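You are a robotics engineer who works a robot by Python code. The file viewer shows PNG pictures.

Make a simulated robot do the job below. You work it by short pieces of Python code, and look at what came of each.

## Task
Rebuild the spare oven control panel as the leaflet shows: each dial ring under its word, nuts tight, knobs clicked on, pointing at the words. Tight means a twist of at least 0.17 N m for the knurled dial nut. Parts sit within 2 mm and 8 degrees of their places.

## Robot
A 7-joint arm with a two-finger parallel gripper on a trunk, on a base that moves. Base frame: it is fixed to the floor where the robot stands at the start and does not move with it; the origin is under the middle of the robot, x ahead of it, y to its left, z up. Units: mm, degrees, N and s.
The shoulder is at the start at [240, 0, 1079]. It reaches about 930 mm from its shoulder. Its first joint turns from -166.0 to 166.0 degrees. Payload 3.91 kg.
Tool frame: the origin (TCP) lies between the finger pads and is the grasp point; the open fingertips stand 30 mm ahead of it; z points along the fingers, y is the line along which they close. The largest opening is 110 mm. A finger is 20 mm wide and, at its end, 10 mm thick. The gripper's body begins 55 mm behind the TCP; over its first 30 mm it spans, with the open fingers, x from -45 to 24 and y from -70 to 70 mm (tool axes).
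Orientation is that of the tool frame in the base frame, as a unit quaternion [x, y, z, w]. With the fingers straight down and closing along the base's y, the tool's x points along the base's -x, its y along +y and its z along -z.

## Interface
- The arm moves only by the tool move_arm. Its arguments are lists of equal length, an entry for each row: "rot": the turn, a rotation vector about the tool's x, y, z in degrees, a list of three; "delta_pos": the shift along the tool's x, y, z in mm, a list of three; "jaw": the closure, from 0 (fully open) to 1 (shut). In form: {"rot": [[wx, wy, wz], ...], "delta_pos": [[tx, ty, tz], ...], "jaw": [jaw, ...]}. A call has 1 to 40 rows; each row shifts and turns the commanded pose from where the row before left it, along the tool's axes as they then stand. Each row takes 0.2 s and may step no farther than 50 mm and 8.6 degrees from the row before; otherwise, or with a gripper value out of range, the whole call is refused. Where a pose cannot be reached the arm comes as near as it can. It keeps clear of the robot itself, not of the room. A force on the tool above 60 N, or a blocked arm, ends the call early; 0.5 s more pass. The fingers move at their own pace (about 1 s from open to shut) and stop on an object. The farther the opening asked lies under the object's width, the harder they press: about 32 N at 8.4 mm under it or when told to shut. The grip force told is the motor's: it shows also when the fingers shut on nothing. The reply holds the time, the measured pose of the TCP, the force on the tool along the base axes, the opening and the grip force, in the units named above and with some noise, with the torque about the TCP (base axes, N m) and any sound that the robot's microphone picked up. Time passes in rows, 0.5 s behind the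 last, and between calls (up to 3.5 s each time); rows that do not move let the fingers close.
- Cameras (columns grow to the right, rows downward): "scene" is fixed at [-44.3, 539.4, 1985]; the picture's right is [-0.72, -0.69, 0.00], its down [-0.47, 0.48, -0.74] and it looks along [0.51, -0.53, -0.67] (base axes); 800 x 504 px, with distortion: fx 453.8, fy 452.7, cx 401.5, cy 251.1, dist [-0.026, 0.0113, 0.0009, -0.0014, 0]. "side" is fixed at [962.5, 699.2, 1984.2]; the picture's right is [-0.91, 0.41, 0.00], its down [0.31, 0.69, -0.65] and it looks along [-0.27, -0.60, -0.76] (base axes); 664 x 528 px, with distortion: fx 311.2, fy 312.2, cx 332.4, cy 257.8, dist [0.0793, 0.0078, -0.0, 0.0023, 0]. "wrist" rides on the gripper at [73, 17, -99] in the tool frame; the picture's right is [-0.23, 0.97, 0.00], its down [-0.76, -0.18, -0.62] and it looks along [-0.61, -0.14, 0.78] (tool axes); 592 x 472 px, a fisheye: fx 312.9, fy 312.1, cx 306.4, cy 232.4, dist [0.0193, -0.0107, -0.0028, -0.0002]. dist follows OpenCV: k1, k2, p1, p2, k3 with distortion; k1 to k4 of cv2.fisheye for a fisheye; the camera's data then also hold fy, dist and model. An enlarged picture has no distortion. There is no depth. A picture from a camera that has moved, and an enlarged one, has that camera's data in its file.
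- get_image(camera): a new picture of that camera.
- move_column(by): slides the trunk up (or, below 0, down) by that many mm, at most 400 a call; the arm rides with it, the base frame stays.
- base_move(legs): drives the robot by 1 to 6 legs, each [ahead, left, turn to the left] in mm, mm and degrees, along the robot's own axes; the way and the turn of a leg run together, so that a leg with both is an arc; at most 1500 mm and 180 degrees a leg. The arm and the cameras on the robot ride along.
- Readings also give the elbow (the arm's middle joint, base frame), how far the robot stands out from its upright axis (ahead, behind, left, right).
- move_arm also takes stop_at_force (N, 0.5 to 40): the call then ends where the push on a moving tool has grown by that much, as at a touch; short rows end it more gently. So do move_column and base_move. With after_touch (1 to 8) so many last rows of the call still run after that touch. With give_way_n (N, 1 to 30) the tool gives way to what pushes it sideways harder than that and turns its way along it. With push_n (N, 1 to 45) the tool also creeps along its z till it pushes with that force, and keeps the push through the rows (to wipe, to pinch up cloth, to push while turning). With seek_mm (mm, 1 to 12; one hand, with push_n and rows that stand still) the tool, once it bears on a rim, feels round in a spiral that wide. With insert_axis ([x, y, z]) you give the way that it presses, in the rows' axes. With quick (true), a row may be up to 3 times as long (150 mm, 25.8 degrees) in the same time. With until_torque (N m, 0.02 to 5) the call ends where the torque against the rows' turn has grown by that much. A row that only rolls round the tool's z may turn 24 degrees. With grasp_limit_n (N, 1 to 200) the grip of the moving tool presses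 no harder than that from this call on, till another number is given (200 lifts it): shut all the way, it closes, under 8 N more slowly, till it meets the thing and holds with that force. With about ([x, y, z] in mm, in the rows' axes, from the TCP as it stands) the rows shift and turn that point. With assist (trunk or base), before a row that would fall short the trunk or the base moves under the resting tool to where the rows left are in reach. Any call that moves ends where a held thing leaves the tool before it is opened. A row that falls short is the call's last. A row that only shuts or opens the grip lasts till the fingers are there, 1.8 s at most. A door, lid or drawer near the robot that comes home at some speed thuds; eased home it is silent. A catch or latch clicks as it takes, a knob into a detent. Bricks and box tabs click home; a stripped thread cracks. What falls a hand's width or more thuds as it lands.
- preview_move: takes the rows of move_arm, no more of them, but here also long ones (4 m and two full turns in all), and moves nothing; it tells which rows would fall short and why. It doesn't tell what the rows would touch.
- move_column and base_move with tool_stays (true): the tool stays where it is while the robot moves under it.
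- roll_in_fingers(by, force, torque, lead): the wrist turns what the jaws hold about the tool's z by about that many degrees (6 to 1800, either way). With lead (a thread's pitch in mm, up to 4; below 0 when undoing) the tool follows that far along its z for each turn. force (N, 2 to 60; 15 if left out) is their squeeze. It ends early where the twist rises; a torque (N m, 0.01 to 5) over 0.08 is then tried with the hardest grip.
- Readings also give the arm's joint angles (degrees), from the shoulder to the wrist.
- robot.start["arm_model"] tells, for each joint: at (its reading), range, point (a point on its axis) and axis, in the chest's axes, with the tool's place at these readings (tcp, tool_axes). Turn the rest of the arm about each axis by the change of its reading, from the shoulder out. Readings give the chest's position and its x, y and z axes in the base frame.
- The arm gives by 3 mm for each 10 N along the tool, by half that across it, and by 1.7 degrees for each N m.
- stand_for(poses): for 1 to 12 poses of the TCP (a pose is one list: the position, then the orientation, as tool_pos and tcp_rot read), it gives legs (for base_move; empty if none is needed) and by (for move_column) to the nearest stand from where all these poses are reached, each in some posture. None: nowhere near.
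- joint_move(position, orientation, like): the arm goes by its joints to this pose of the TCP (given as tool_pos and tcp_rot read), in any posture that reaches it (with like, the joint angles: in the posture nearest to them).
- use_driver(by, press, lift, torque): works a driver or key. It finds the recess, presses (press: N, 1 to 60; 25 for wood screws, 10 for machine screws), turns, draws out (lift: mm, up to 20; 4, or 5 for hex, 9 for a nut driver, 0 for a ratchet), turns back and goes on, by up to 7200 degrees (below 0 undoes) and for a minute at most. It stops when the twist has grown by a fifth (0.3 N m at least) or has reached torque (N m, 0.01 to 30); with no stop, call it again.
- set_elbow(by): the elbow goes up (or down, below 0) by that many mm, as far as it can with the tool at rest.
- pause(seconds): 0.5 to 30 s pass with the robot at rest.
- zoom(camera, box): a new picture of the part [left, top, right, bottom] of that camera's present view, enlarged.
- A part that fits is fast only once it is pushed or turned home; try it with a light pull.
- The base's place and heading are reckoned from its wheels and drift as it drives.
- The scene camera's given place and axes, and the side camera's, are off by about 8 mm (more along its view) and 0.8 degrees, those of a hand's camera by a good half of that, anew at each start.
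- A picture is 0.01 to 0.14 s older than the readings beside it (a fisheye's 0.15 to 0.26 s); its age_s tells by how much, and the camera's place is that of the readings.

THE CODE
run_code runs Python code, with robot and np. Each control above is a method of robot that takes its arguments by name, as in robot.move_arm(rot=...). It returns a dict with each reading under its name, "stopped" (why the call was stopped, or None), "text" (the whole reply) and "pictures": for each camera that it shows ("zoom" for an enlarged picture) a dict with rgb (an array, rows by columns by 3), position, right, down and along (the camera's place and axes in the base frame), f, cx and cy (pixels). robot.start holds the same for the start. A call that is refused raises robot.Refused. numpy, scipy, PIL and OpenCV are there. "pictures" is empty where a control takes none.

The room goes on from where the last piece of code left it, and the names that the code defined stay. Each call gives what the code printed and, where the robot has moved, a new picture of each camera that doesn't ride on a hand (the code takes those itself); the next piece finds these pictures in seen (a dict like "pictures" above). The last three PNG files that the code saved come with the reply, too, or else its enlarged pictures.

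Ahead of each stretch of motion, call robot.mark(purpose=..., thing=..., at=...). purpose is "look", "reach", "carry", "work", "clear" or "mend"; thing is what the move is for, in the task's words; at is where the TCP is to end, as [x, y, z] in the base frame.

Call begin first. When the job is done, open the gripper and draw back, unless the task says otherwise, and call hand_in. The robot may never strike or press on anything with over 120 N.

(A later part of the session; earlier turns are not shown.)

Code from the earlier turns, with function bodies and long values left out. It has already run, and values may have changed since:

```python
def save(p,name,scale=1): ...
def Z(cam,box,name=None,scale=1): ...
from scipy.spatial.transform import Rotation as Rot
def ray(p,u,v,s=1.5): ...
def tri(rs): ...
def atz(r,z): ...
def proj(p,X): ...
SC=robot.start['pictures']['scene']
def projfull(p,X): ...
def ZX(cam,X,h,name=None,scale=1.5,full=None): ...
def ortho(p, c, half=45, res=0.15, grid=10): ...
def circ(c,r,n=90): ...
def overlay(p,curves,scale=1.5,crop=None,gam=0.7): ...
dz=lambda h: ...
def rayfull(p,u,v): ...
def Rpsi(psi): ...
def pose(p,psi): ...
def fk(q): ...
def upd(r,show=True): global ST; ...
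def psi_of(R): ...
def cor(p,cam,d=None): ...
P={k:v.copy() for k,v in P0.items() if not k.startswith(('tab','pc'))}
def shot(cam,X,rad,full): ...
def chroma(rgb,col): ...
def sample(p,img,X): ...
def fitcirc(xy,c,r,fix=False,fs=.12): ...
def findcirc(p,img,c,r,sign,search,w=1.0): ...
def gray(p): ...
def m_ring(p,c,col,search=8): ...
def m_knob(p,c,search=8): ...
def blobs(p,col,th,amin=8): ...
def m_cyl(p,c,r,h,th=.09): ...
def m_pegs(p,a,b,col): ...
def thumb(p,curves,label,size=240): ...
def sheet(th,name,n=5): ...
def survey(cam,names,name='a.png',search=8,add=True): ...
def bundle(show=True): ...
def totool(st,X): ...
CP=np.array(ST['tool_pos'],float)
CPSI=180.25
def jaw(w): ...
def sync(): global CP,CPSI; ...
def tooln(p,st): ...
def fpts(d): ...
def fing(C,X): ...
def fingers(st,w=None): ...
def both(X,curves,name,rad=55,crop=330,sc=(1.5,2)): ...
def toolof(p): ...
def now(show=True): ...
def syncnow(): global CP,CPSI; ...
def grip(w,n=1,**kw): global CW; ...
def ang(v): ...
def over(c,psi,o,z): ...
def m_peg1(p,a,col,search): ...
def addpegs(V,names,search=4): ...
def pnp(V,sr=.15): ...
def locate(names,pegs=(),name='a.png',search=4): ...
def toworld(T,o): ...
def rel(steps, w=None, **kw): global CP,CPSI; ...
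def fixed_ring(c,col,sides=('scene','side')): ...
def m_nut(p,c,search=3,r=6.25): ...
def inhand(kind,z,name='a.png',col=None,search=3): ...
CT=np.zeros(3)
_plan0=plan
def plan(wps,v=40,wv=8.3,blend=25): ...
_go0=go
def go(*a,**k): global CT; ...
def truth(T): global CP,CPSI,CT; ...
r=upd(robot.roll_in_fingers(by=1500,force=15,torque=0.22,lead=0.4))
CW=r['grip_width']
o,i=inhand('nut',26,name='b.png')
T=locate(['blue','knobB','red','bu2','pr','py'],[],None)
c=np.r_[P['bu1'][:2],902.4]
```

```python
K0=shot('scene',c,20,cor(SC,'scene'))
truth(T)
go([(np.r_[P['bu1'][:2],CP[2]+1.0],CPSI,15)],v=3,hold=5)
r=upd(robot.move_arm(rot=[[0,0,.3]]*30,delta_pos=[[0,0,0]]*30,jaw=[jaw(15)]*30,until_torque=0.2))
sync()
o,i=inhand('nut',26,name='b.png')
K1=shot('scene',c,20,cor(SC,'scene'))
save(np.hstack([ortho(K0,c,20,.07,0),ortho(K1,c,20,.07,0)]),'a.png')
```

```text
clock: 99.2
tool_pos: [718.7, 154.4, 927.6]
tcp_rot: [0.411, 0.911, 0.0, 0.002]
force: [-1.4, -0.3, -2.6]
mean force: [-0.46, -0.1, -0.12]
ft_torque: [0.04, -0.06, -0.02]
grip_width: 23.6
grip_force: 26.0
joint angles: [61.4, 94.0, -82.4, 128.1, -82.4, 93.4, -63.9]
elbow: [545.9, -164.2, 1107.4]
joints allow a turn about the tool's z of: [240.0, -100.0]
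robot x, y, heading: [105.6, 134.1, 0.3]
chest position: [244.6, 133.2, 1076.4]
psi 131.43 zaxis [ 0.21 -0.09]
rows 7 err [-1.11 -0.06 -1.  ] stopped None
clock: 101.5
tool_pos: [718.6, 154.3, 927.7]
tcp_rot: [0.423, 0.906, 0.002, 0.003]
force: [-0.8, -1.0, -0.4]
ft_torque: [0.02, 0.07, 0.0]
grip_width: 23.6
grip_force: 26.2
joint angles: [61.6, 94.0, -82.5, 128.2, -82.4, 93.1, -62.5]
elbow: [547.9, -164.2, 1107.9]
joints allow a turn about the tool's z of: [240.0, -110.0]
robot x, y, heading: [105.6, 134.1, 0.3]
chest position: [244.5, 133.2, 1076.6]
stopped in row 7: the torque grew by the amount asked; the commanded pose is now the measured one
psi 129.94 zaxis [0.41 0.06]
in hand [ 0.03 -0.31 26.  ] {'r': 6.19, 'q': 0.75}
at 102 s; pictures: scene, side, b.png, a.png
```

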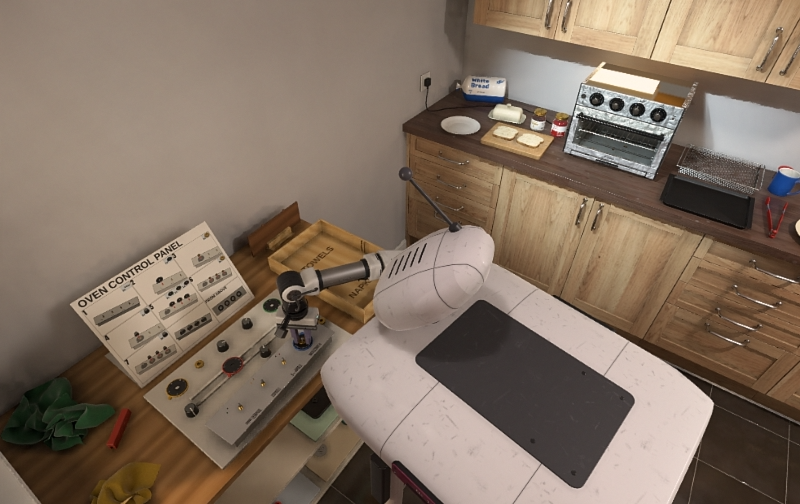

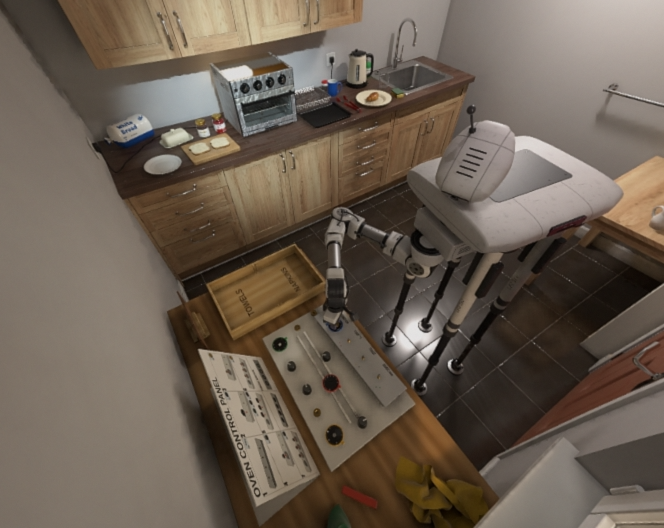

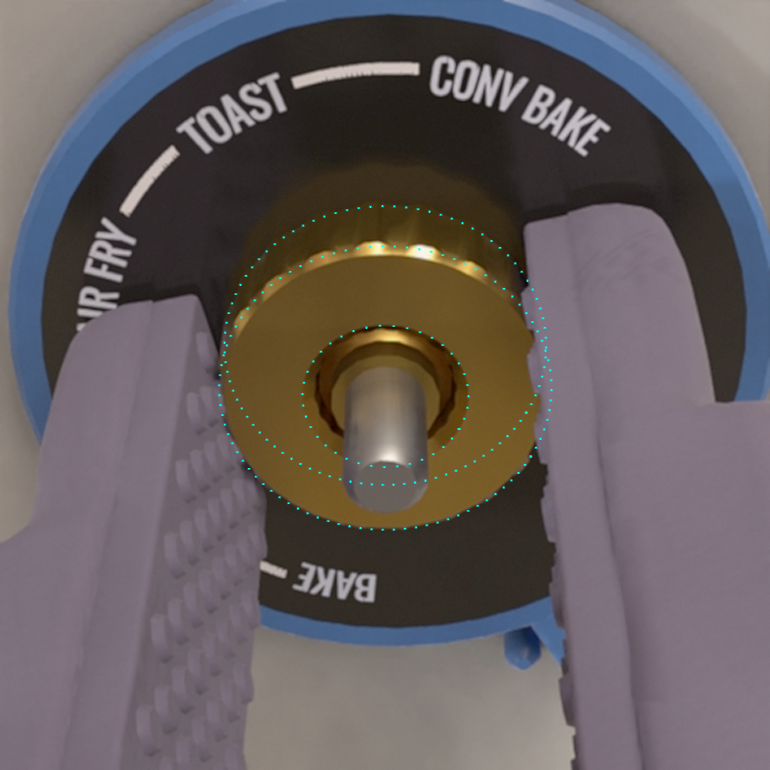

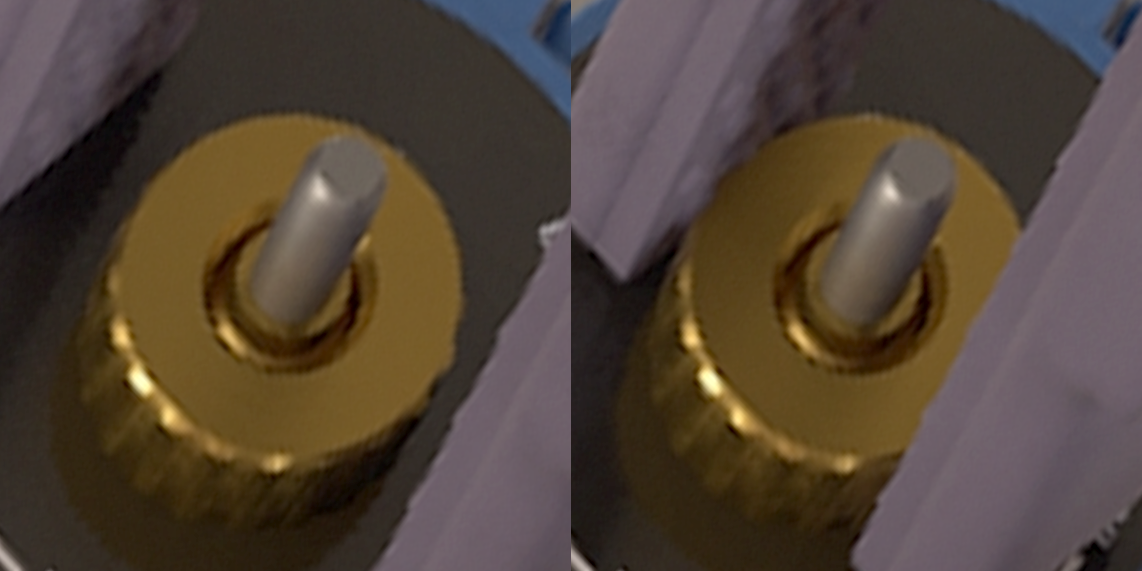

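```python
T=locate(['blue','knobB','red','bu2','pr'],[],None);truth(T)
robot.mark(purpose='clear',thing='knurled dial nut',at=[CP[0],CP[1],960])
grip(33)
k=P['knobB']
robot.mark(purpose='reach',thing='knob',at=[k[0],k[1],892])
go([(np.r_[CP[:2],964],CPSI+5,44),(np.r_[k[:2],957],163.7,44),(np.r_[k[:2],916],163.7,44)],v=25,blend=18)
T=locate(['knobB','knobA','knobC','red','green','nutA'],[],'a.png')
save(robot.get_image(camera='wrist')['pictures']['wrist'],'b.png',1.5)
P['blue']=fixed_ring(P['blue'],'b')
a,b=both(c,[circ(c,6.2,30)],'c.png',rad=35)
```

```text
blue [720.   154.3  895.37] [-0.61  0.07  0.  ] {'r': 26.92, 'q': 0.78, 'ang': 318.5}
knobB [796.19 241.14 874.42] [-0.54  0.12  0.  ] {'r': 11.78, 'q': 0.98, 'ang': 343.3}
red [820.01 334.94 863.61] [-0.71  0.03  0.  ] {'r': 26.86, 'q': 0.98, 'ang': 134.4}
bu2 [701.74 234.26 901.34] [-0.63 -0.21  0.  ] {'r': 4.96, 'q': 0.92}
pr [-0.57 -0.15  0.  ] [-0.56 -0.17  0.  ]
pnp [-0.06  0.03 -0.07  0.47  0.15  0.26] sd [0.13 0.11 0.27] {'blue': 0.09, 'knobB': 0.14, 'red': 0.04, 'bu2': 0.07, 'pr1': 0.06, 'pr2': 0.09}
true tool [720.04 154.21 927.91] psi 129.90 tilt [0.26 0.11] minus reading [ 1.44 -0.09  0.21]
clock: 103.0
tool_pos: [718.4, 154.3, 927.3]
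tcp_rot: [0.423, 0.906, 0.002, 0.003]
force: [-0.6, 0.0, -0.4]
mean force: [0.01, -0.26, -0.15]
ft_torque: [-0.01, 0.0, 0.0]
grip_width: 33.4
grip_force: 0.1
joint angles: [61.6, 93.9, -82.6, 128.2, -82.6, 93.1, -62.5]
elbow: [546.0, -163.3, 1107.5]
joints allow a turn about the tool's z of: [240.0, -110.0]
robot x, y, heading: [105.7, 134.1, 0.3]
chest position: [244.5, 133.2, 1076.5]
psi 129.94 zaxis [0.41 0.06]
clock: 105.3
tool_pos: [794.8, 242.0, 914.9]
tcp_rot: [0.142, 0.99, 0.002, 0.002]
force: [-1.1, -0.4, 0.6]
ft_torque: [0.01, -0.01, 0.0]
grip_width: 44.5
grip_force: 0.1
joint angles: [42.5, 92.9, -85.5, 111.3, -85.8, 92.9, -94.5]
elbow: [633.4, -81.5, 1097.8]
joints allow a turn about the tool's z of: [270.0, -70.0]
robot x, y, heading: [105.7, 134.1, 0.3]
chest position: [244.4, 133.2, 1076.5]
psi 163.67 zaxis [0.26 0.19]
rows 9 err [-1.94  0.97 -1.1 ] stopped None
knobB [795.15 240.92 874.42] [-1.59 -0.1   0.  ] {'r': 11.78, 'q': 0.98, 'ang': 342.0}
knobA [926.28 224.31 874.5 ] [-0.64  2.77  0.  ] {'r': 11.73, 'q': 0.37, 'ang': 44.0}
knobC [903.44 319.07 874.54] [-1.24 -0.36  0.  ] {'r': 11.82, 'q': 0.78, 'ang': 265.7}
red [819.31 334.64 863.61] [-1.4  -0.26  0.  ] {'r': 26.92, 'q': 0.98, 'ang': 133.9}
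green [936.08 121.36 855.8 ] [-3.89  0.66  0.  ] {'r': 26.52, 'q': 0.32, 'ang': 37.2}
nutA [852.67  83.58 858.05] [-2.36  0.62  0.  ] {'r': 12.45, 'q': 0.6}
pnp [-0.02  0.08  0.09  1.55  0.2   0.15] sd [0.19 0.18 0.33] {'knobB': 0.04, 'knobC': 0.05, 'red': 0.03}
true tool [795.79 241.33 915.41] psi 163.72 tilt [0.17 0.14] minus reading [ 0.99 -0.67  0.51]
scene [720.41 154.14 895.37] {'r': 27.08, 'q': 1.0, 'ang': 327.0}
side [720.33 154.21 895.37] {'r': 26.8, 'q': 0.53, 'ang': 110.1}
fixed cameras [720.35 154.2  895.44] [0.0, 0.0]
at 105 s; pictures: scene, side, a.png, b.png, c.png
```

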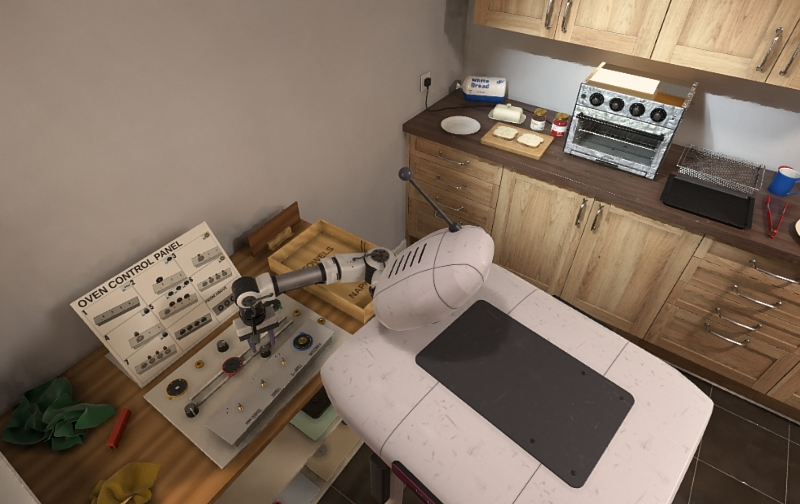

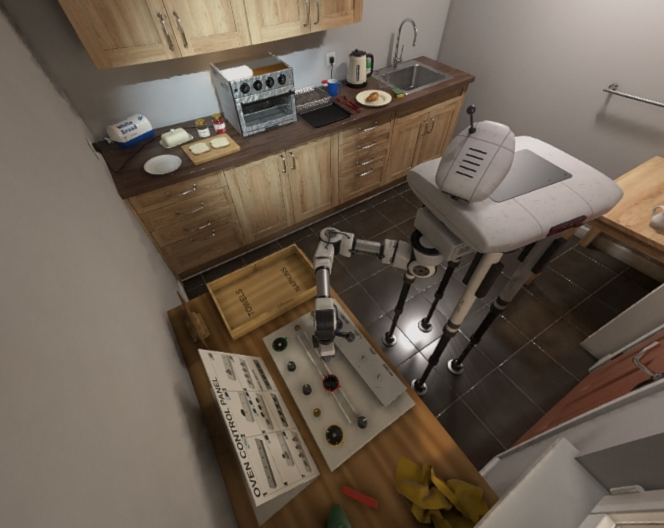

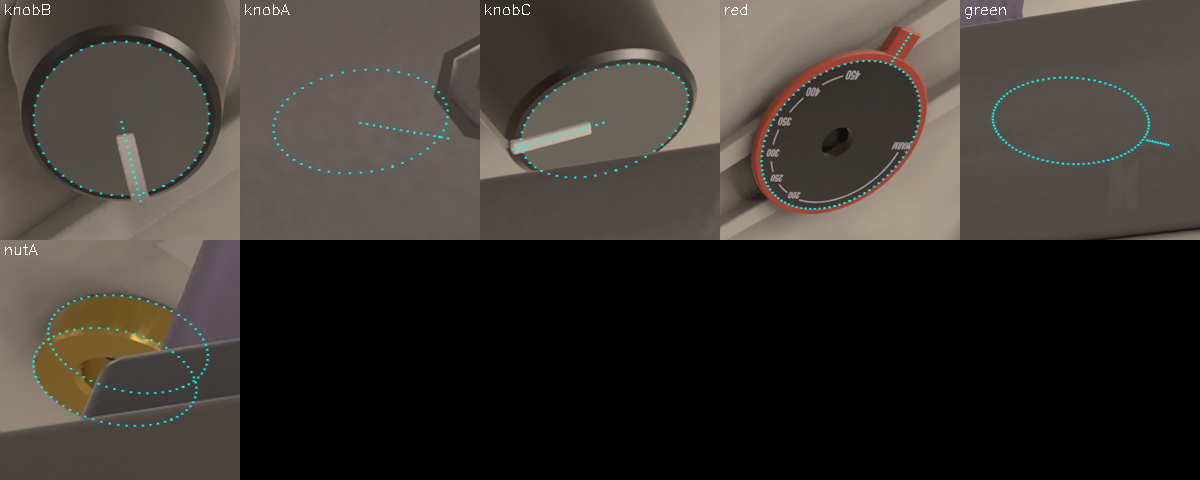

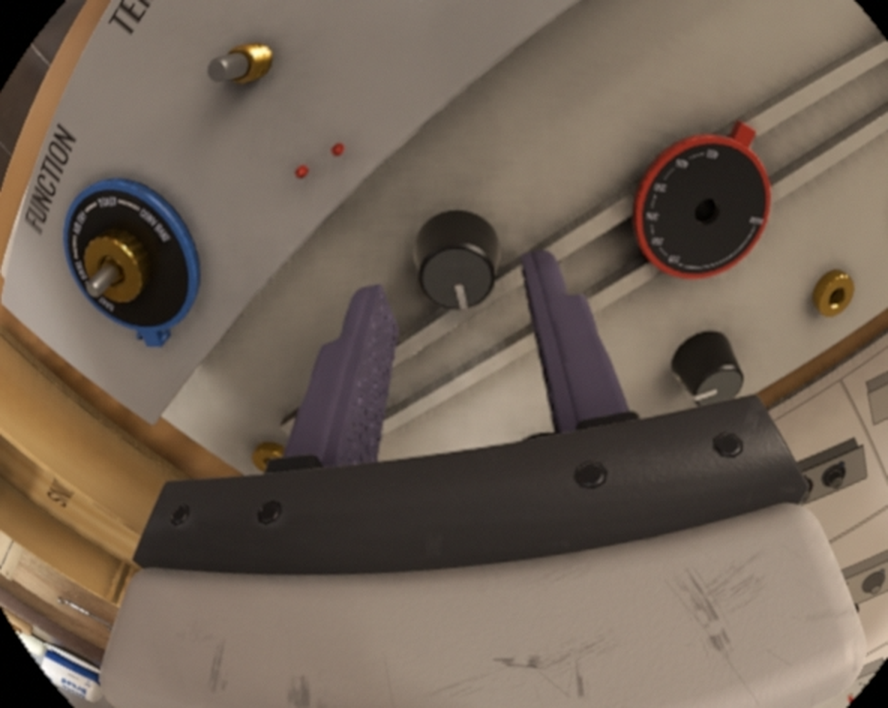

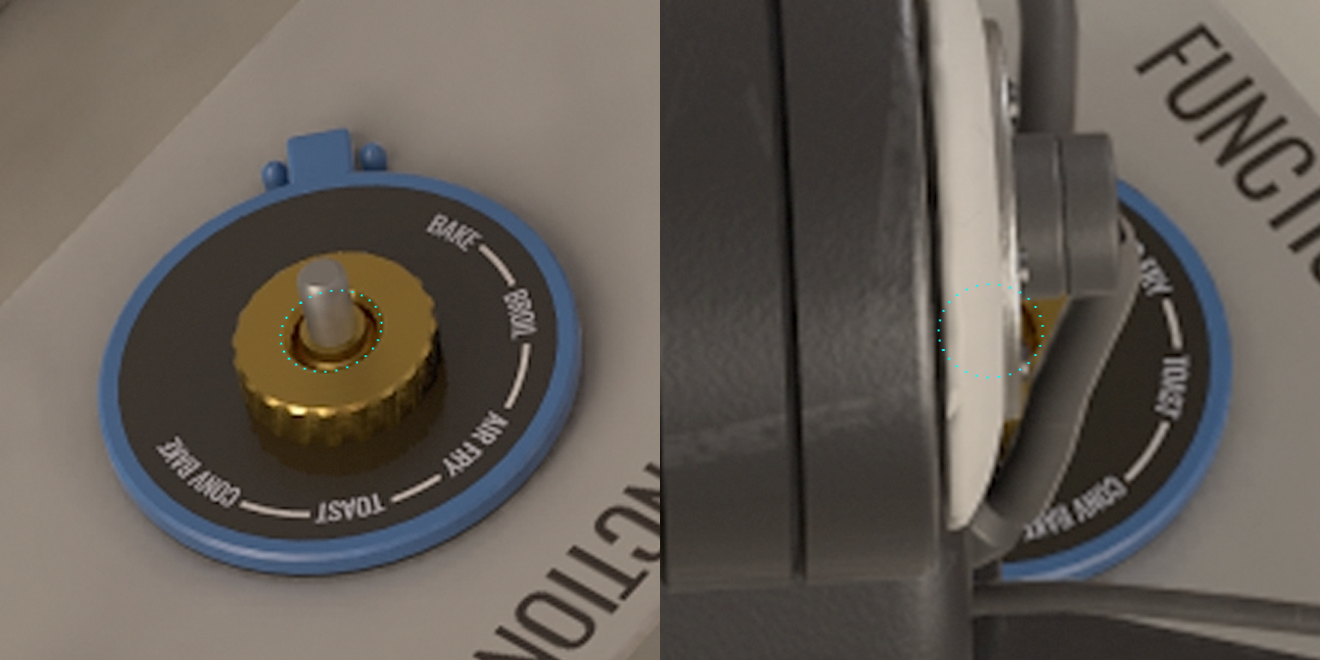

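```python
truth(T)
r=go([(np.r_[k[:2],908],163.7,44),(np.r_[k[:2],892.8],163.7,44)],v=6,blend=3,stop_at_force=6)
T=locate(['knobB','red','pr','bu2'],[],None)
print('knob in tool',totool(T,k))
if not r['stopped'] and np.abs(totool(T,k)[:2]).max()<2.5:
    grip(20,3)
    T=locate(['red','pr','nutD'],[],None)
    o,i=inhand('knob',totool(T,k)[2],name='b.png')
    c=toworld(T,o);print(c-k)
    a,b=both(c,[circ(c,11.8),circ(c-dz(23.2),16.3)],'c.png',rad=35)
```

```text
clock: 106.9
tool_pos: [794.0, 241.4, 894.8]
tcp_rot: [0.143, 0.99, 0.002, 0.002]
force: [0.6, 0.2, 0.7]
ft_torque: [-0.05, 0.02, 0.0]
grip_width: 44.5
grip_force: 0.0
joint angles: [42.6, 91.5, -87.7, 111.6, -88.0, 91.4, -94.3]
elbow: [634.2, -84.6, 1087.5]
joints allow a turn about the tool's z of: [270.0, -70.0]
robot x, y, heading: [105.7, 134.1, 0.3]
chest position: [244.4, 133.2, 1076.5]
psi 163.56 zaxis [0.26 0.19]
rows 6 err [-2.74  0.37  2.  ] stopped None
knobB [795.23 242.12 874.42] [-1.51  1.09  0.  ] {'r': 11.83, 'q': 0.98, 'ang': 342.1}
red [819.3  336.31 863.61] [-1.41  1.4   0.  ] {'r': 27.02, 'q': 0.98, 'ang': 134.0}
pr [-1.85  0.82  0.  ] [-1.83  0.85  0.  ]
bu2 [700.48 235.47 901.34] [-1.89  1.    0.  ] {'r': 4.89, 'q': 0.88}
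pnp [-0.03  0.01 -0.01  1.86 -1.15 -0.56] sd [0.08 0.11 0.2 ] {'knobB': 0.11, 'red': 0.03, 'pr1': 0.06, 'pr2': 0.07, 'bu2': 0.16}
true tool [796.36 241.16 893.79] psi 163.61 tilt [0.28 0.07] minus reading [ 2.36 -0.24 -1.01]
knob in tool [-0.32 -0.07 19.37]
clock: 108.1
tool_pos: [794.1, 241.4, 894.6]
tcp_rot: [0.143, 0.99, 0.002, 0.002]
force: [0.8, 0.7, -0.6]
mean force: [0.04, -0.13, -0.01]
ft_torque: [0.0, 0.02, -0.02]
grip_width: 29.0
grip_force: 26.7
joint angles: [42.6, 91.5, -87.7, 111.6, -88.0, 91.3, -94.4]
elbow: [633.2, -83.1, 1086.9]
joints allow a turn about the tool's z of: [270.0, -70.0]
robot x, y, heading: [105.7, 134.1, 0.3]
chest position: [244.5, 133.2, 1076.5]
psi 163.56 zaxis [0.26 0.19]
red [819.43 336.25 863.61] [-1.29  1.35  0.  ] {'r': 27.01, 'q': 0.98, 'ang': 134.0}
pr [-1.77  0.78  0.  ] [-1.73  0.8   0.  ]
nutD [898.82 400.76 858.11] [-0.97  1.59  0.  ] {'r': 12.48, 'q': 0.92}
pnp [-0.01 -0.01  0.01  1.79 -1.07 -0.62] sd [0.09 0.12 0.26] {'red': 0.03, 'pr1': 0.03, 'pr2': 0.03, 'nutD': 0.01}
true tool [796.4  241.25 893.63] psi 163.65 tilt [0.3  0.08] minus reading [ 2.3  -0.15 -0.97]
in hand [-0.32 -0.22 19.22] {'r': 11.78, 'q': 0.98, 'ang': 341.7, 'rel': 178.07}
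[ 0.   -0.04 -0.  ]
at 108 s; pictures: scene, side, b.png, c.png
```

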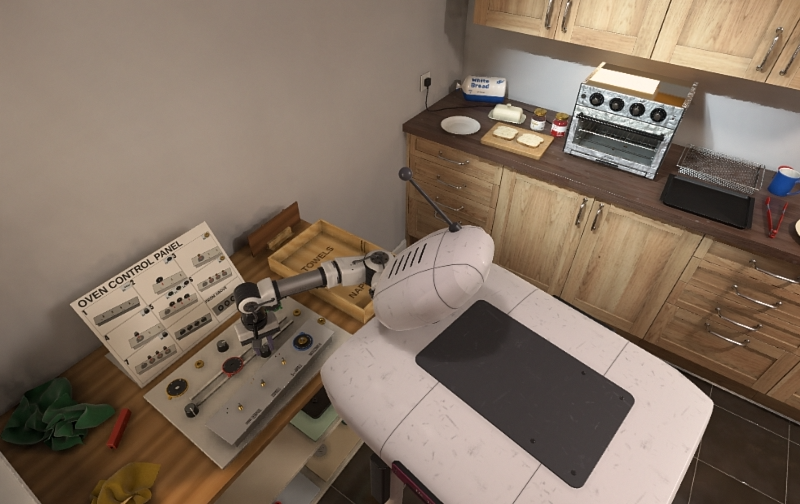

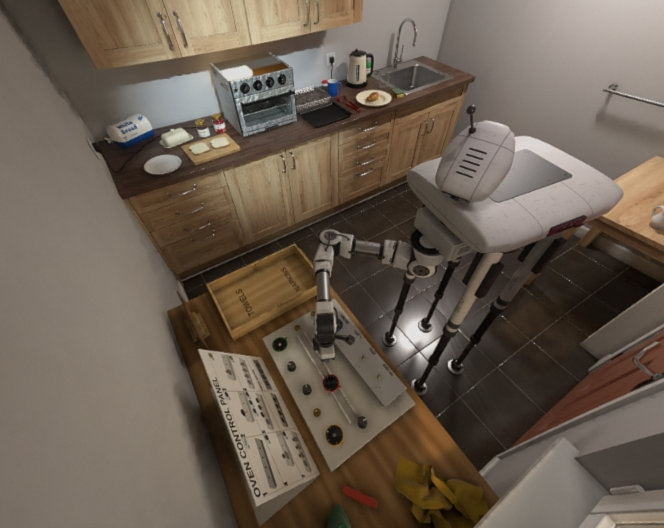

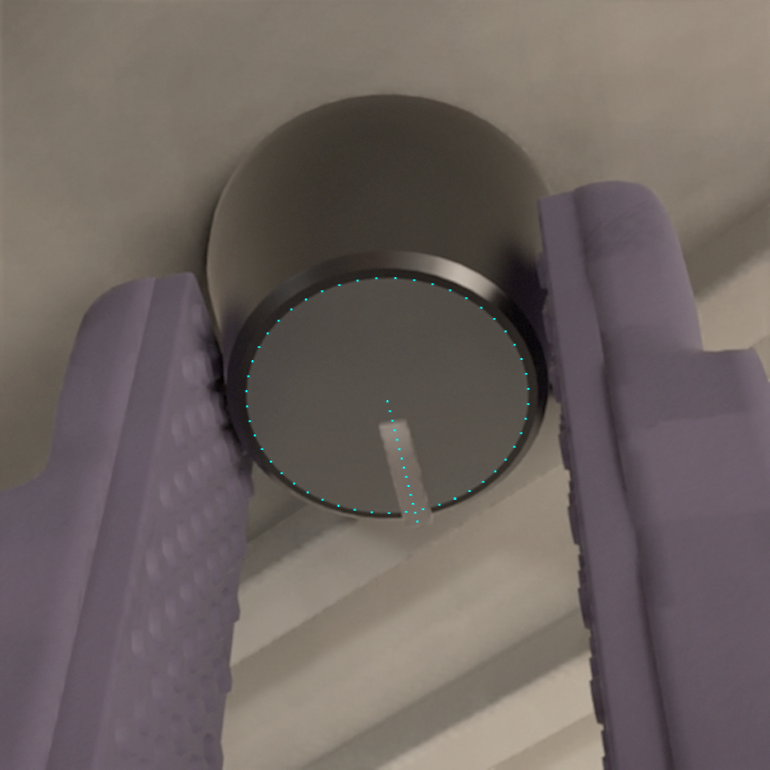

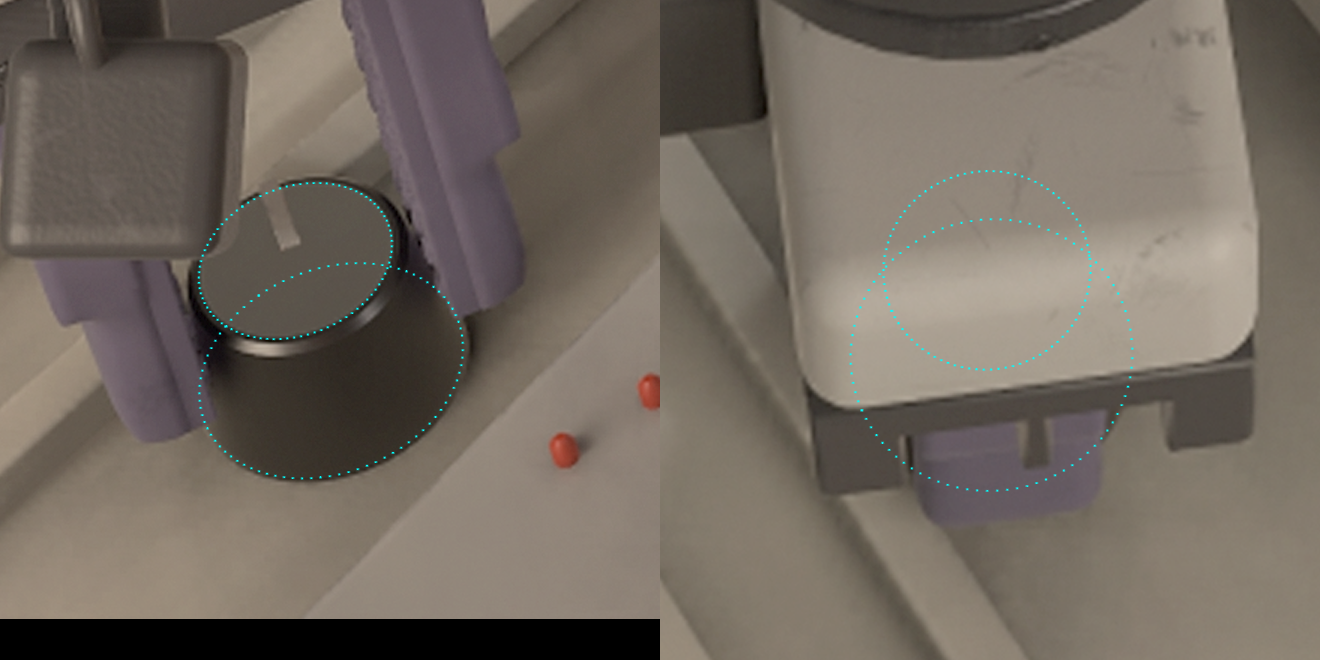

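```python
truth(T)
tg=over(P['bu1'],13.6,o,960.5)
robot.mark(purpose='carry',thing='knob',at=[tg[0],tg[1],945])
go([(CP+dz(14),CPSI,20),(np.r_[CP[:2],975],CPSI-25,20),(tg+dz(13),24,20),(tg,13.6,20)],v=25)
o,i=inhand('knob',19.2,name='b.png')
T=locate(['blue','red','bu2','pr','py','knobC'],[],None)
c=toworld(T,o);cb=toworld(T,o+dz(23.3));print('knob',c,'bottom',cb-P['bu1'])
a,b=both(c-dz(15),[circ(c,11.8),circ(cb,16.5)],'c.png',rad=35)
```

```text
clock: 112.7
tool_pos: [718.6, 153.8, 960.2]
tcp_rot: [0.993, 0.121, 0.003, 0.0]
force: [0.4, -0.1, -0.8]
ft_torque: [0.01, -0.03, -0.01]
grip_width: 29.0
grip_force: 26.9
joint angles: [63.1, 106.9, -83.4, 127.1, -72.9, 84.9, 50.6]
elbow: [532.7, -155.8, 1184.0]
joints allow a turn about the tool's z of: [120.0, -220.0]
robot x, y, heading: [105.7, 134.1, 0.3]
chest position: [244.5, 133.2, 1076.6]
psi 13.89 zaxis [0.34 0.04]
rows 21 err [-1.57 -0.53 -0.3 ] stopped None
in hand [-0.29 -0.21 19.2 ] {'r': 11.75, 'q': 0.98, 'ang': 192.5, 'rel': 178.58}
blue [718.24 155.4  895.44] [-2.11  1.19  0.  ] {'r': 26.93, 'q': 0.7, 'ang': 326.4}
red [820.6  334.13 863.61] [-0.12 -0.77  0.  ] {'r': 26.8, 'q': 0.99, 'ang': 133.2}
bu2 [701.13 235.59 901.34] [-1.24  1.12  0.  ] {'r': 4.91, 'q': 0.94}
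pr [-1.36  0.6   0.  ] [-1.18  0.53  0.  ]
py [0.13 0.47 0.  ] [0.34 0.51 0.01]
knobC failed TypeError("'NoneType' object is not subscriptable")
pnp [-0.02  0.03  0.78  2.59 -1.12  0.74] sd [0.23 0.12 0.35] {'blue': 0.08, 'red': 0.03, 'bu2': 0.2, 'pr1': 0.08, 'pr2': 0.06, 'py1': 0.02, 'py2': 0.05}
true tool [720.98 152.94 961.05] psi 14.70 tilt [0.25 0.03] minus reading [ 2.38 -0.86  0.85]
knob [720.73 153.09 941.85] bottom [ 1.02 -1.36 17.2 ]
at 113 s; pictures: scene, side, b.png, c.png
```

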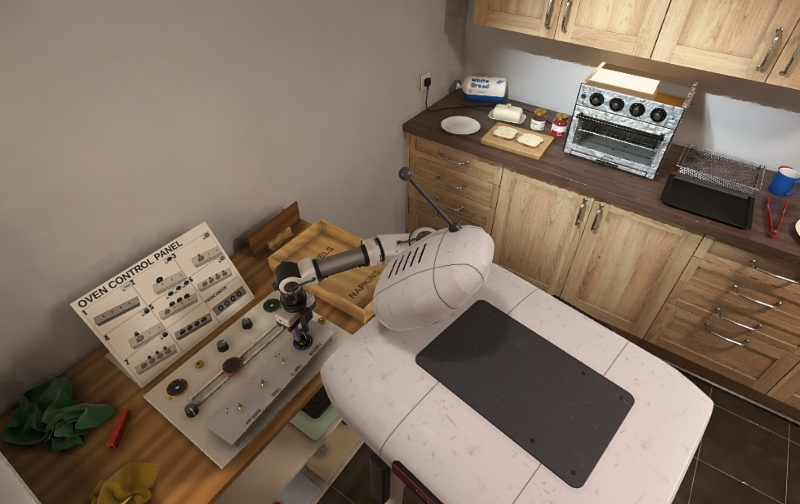

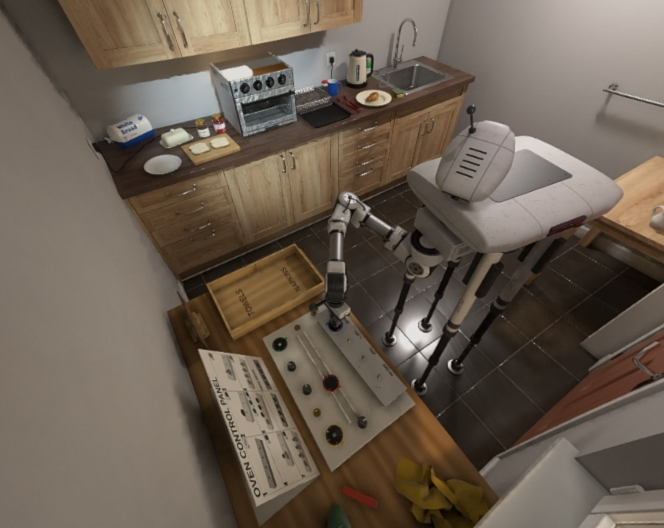

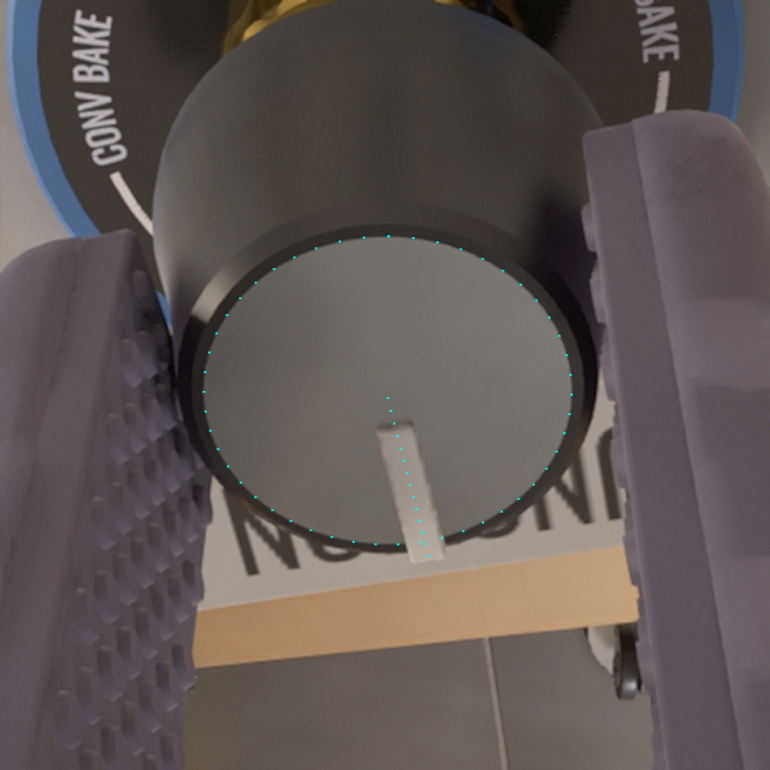

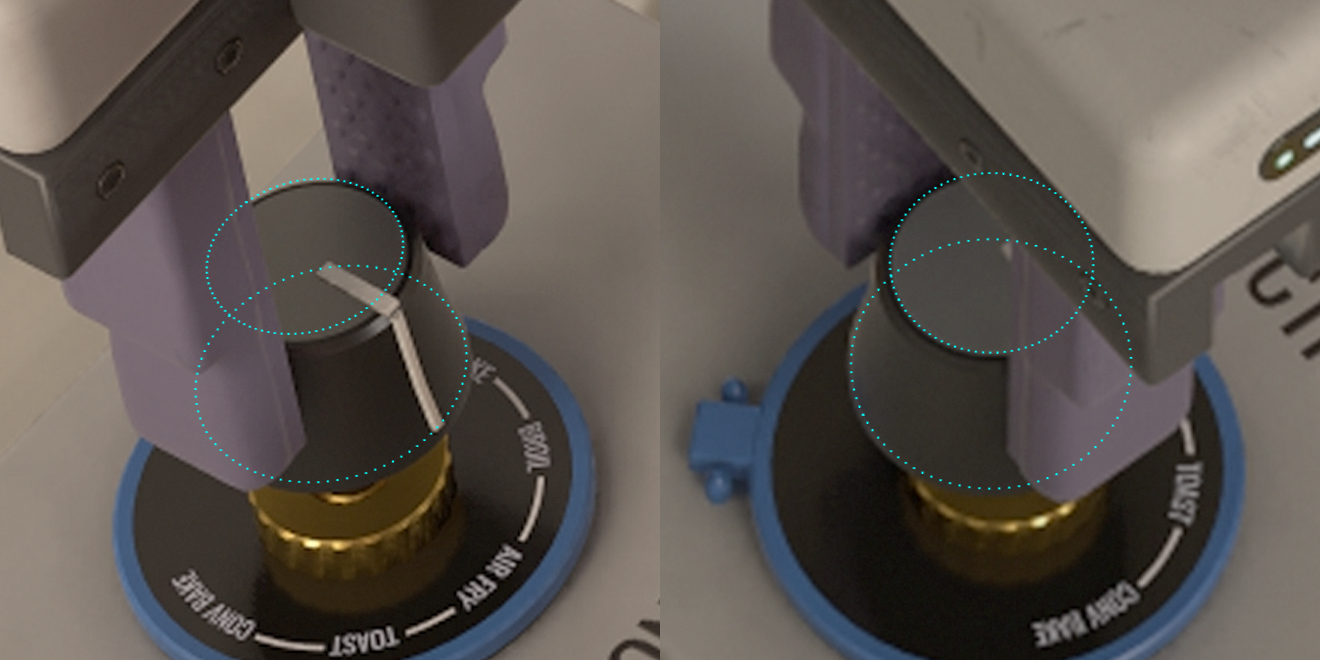

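```python
rel([([-.9,1.3,-3.5],-1.3),([-.9,1.3,-26],-1.3)],v=2.5,blend=1,stop_at_force=5)
o,i=inhand('knob',19.2,name='b.png')
T=locate(['blue','red','bu2','pr','py'],[],None)
c=toworld(T,o);cb=toworld(T,o+dz(23.5));print('knob',c,'bottom',cb-P['bu1'])
a,b=both(c-dz(15),[circ(c,11.8),circ(cb,16.5)],'c.png',rad=35)
```

```text
clock: 115.6
tool_pos: [717.5, 154.8, 939.6]
tcp_rot: [0.994, 0.108, 0.002, 0.001]
force: [-0.4, -0.1, -1.7]
ft_torque: [-0.03, 0.0, 0.01]
grip_width: 29.0
grip_force: 27.5
joint angles: [62.6, 106.0, -86.1, 127.9, -75.2, 83.1, 52.7]
elbow: [535.4, -156.6, 1176.9]
joints allow a turn about the tool's z of: [120.0, -220.0]
robot x, y, heading: [105.6, 134.1, 0.3]
chest position: [244.5, 133.3, 1076.6]
heard: snap
stopped in row 12: the force on the tool changed by as much as was asked; the commanded pose now lies on the row's line, as far along as the tool got
psi 12.4 zaxis [ 0.24 -0.09]
rows 13 err [-0.2 -0.3  5.4] stopped stopped in row 12: the force on the tool changed by as much as was asked; the commanded pose now lies on the row's line, as far along as the tool got
in hand [-0.28 -0.21 19.2 ] {'r': 11.79, 'q': 0.98, 'ang': 190.8, 'rel': 178.3}
blue [717.47 154.09 895.44] [-2.88 -0.11  0.  ] {'r': 27.11, 'q': 0.65, 'ang': 327.0}
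red [818.08 334.75 863.61] [-2.63 -0.15  0.  ] {'r': 26.89, 'q': 0.96, 'ang': 134.1}
bu2 [699.15 234.63 901.34] [-3.22  0.16  0.  ] {'r': 4.99, 'q': 0.94}
pr [-2.93 -0.08  0.  ] [-2.89 -0.07  0.  ]
py [-2.78  0.03  0.  ] [-2.74  0.06  0.01]
pnp [ 0.01 -0.02  0.06  2.85  0.13 -0.19] sd [0.2  0.1  0.31] {'blue': 0.09, 'red': 0.04, 'bu2': 0.27, 'pr1': 0.06, 'pr2': 0.04, 'py1': 0.01, 'py2': 0.02}
true tool [720.06 154.31 940.46] psi 12.56 tilt [ 0.2  -0.02] minus reading [ 2.56 -0.49  0.86]
knob [719.82 154.45 921.26] bottom [ 0.08 -0.02 -3.6 ]
at 116 s; pictures: scene, side, b.png, c.png
```

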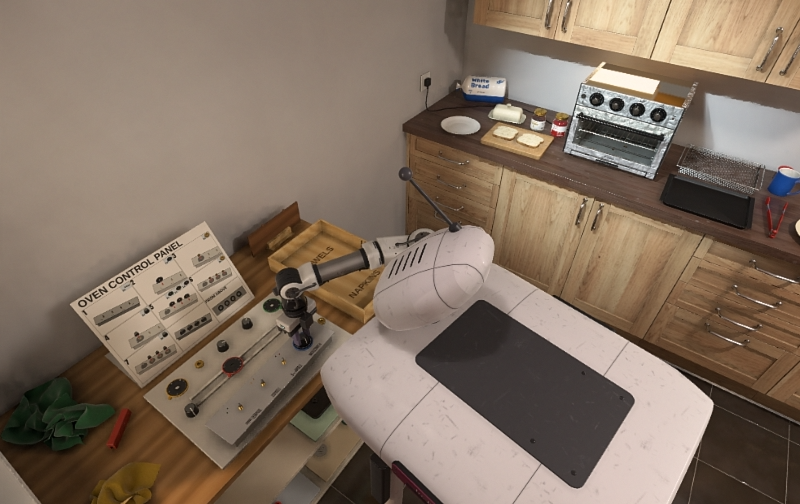

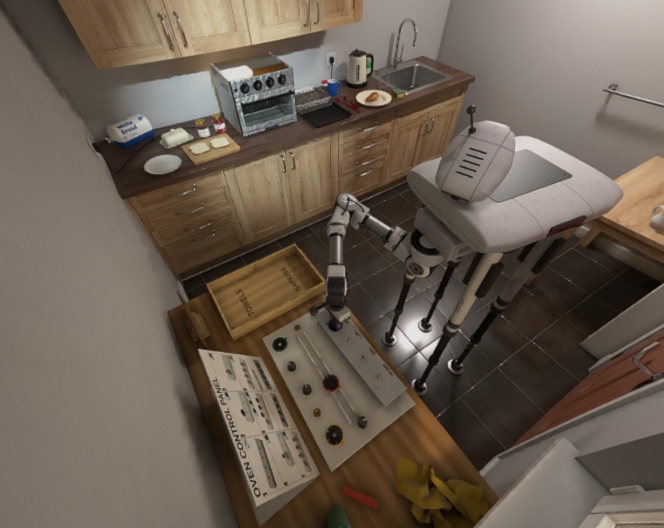

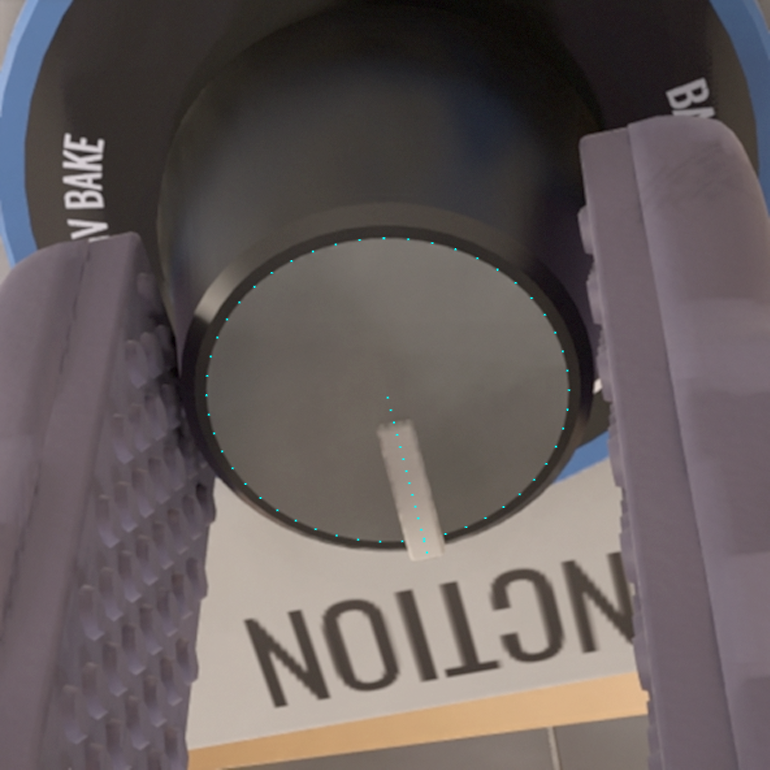

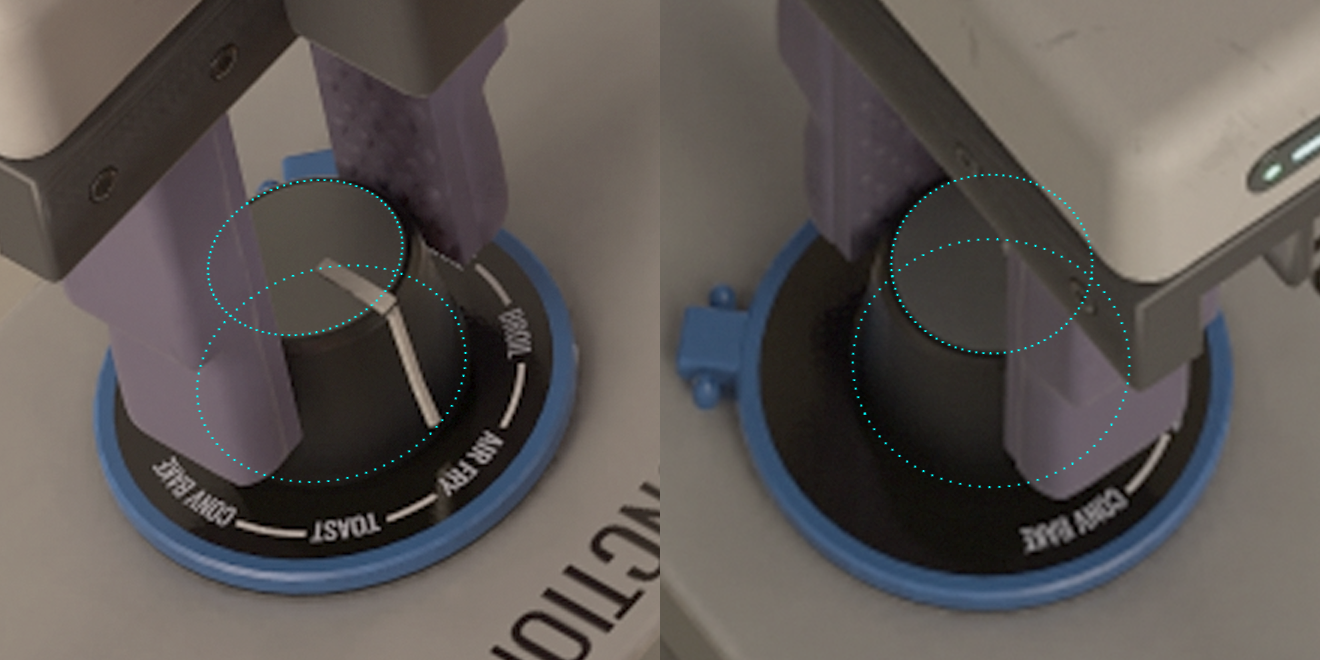

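```python
robot.mark(purpose='work',thing='knob',at=[720,154.3,940])
def zmove(d,n=2,hold=3):
    return upd(robot.move_arm(rot=[[0,0,0]]*(n+hold),delta_pos=[[0,0,d/n]]*n+[[0,0,0]]*hold,jaw=[jaw(CW)]*(n+hold)))
def knobz(i,z=921.3):
    X=np.r_[P['bu'+i][:2],z];p=shot('scene',X,20,cor(SC,'scene'));c,inf,_=m_knob(p,X,3);d=c-p['position'];d/=np.linalg.norm(d)
    x,e=tri([(p['position'],d),(X,dz(1.))]);print('knob top by scene camera',x,e,{a:float(b) for a,b in inf.items()});return x
knobz('1')
r=zmove(4.2,3);knobz('1')
```

```text
knob top by scene camera [719.71 154.26 920.7 ] [0.2, 0.2] {'r': 11.72, 'q': 0.75, 'ang': 191.8}
clock: 116.8
tool_pos: [717.5, 154.9, 939.6]
tcp_rot: [0.994, 0.108, 0.003, 0.001]
force: [-2.7, -2.1, 9.1]
mean force: [-2.68, -2.33, 9.94]
ft_torque: [-0.04, 0.07, 0.02]
grip_width: 29.0
grip_force: 27.2
joint angles: [62.4, 106.0, -86.3, 127.8, -75.3, 83.2, 52.8]
elbow: [535.4, -156.6, 1176.9]
joints allow a turn about the tool's z of: [120.0, -220.0]
robot x, y, heading: [105.6, 134.1, 0.3]
chest position: [243.3, 132.0, 1076.9]
psi 12.4 zaxis [ 0.35 -0.08]
knob top by scene camera [719.74 154.31 920.67] [0.2, 0.2] {'r': 11.77, 'q': 0.79, 'ang': 192.1}
at 117 s; pictures: scene, side, 378_zoom.png, 380_zoom.png
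```

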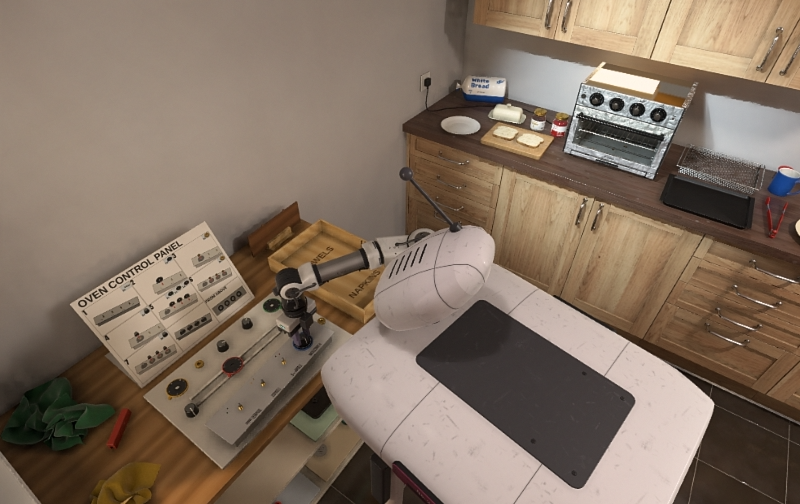

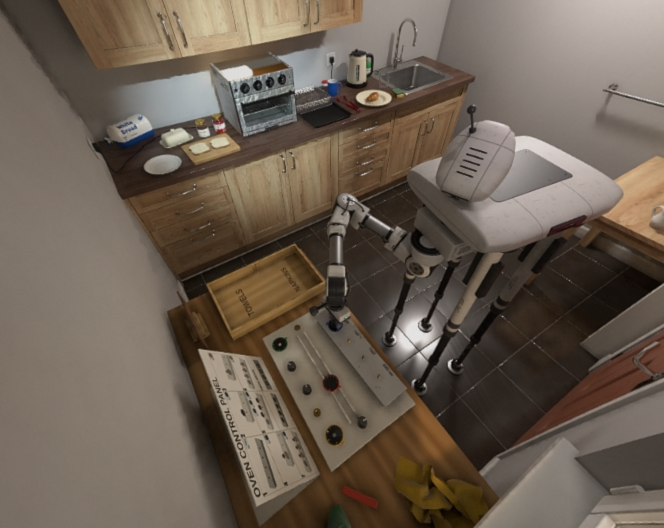

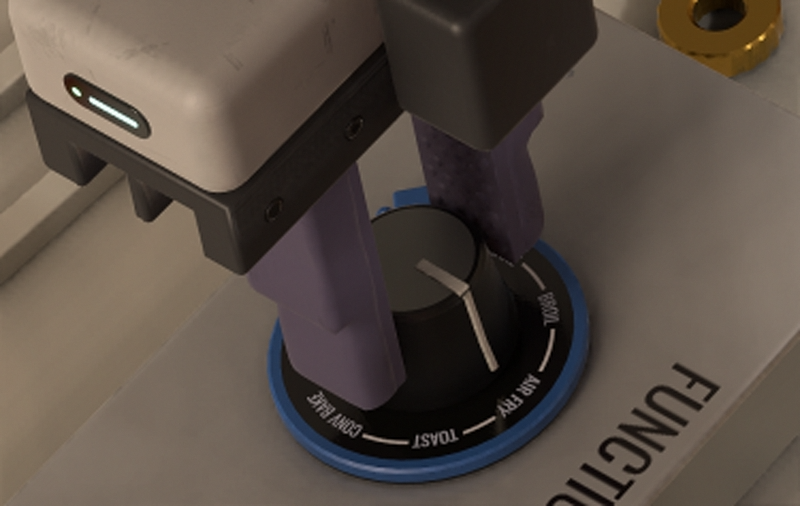

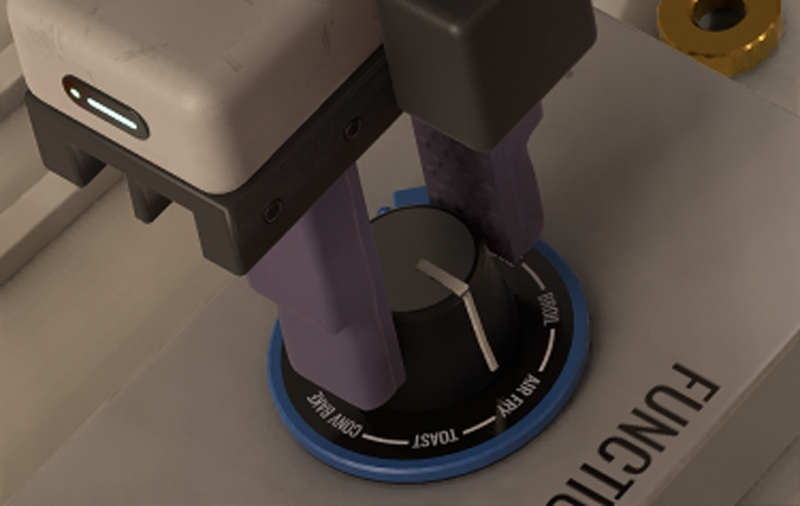

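```python
r=zmove(-5.2,3);x=knobz('1')
save(np.zeros((8,8,3),np.uint8),'a.png')
```

```text
clock: 118.1
tool_pos: [717.5, 154.8, 939.6]
tcp_rot: [0.994, 0.108, 0.003, 0.001]
force: [-0.8, 0.8, -3.2]
mean force: [-0.61, 0.69, -3.28]
ft_torque: [0.0, 0.0, 0.06]
grip_width: 29.0
grip_force: 27.1
joint angles: [62.6, 106.1, -86.1, 128.0, -75.2, 83.1, 52.7]
elbow: [535.2, -157.0, 1180.5]
joints allow a turn about the tool's z of: [120.0, -220.0]
robot x, y, heading: [105.7, 134.1, 0.3]
chest position: [244.5, 133.0, 1075.8]
psi 12.4 zaxis [ 0.35 -0.08]
knob top by scene camera [719.73 154.29 920.73] [0.2, 0.2] {'r': 11.75, 'q': 0.72, 'ang': 192.0}
at 118 s; pictures: scene, side, a.png
```

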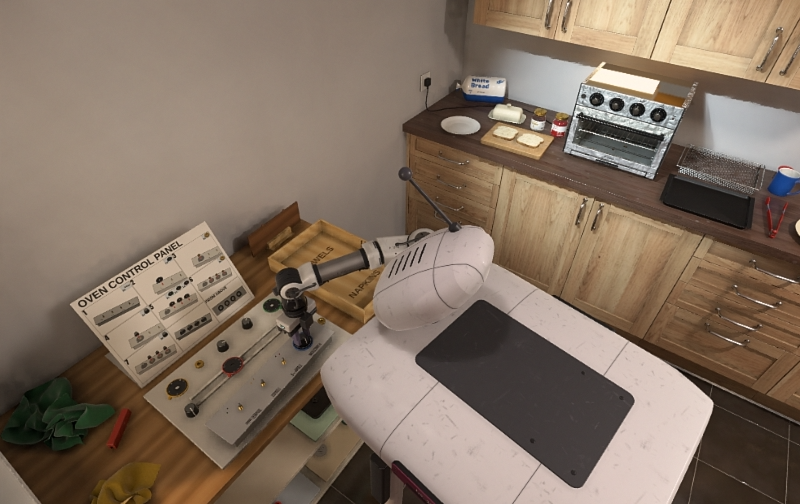

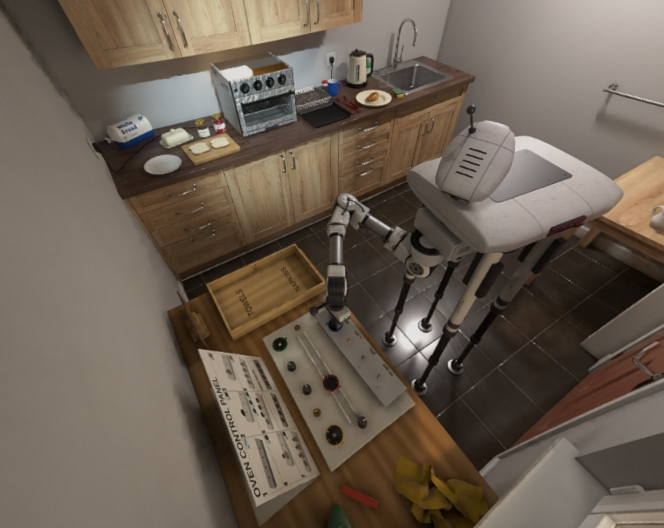

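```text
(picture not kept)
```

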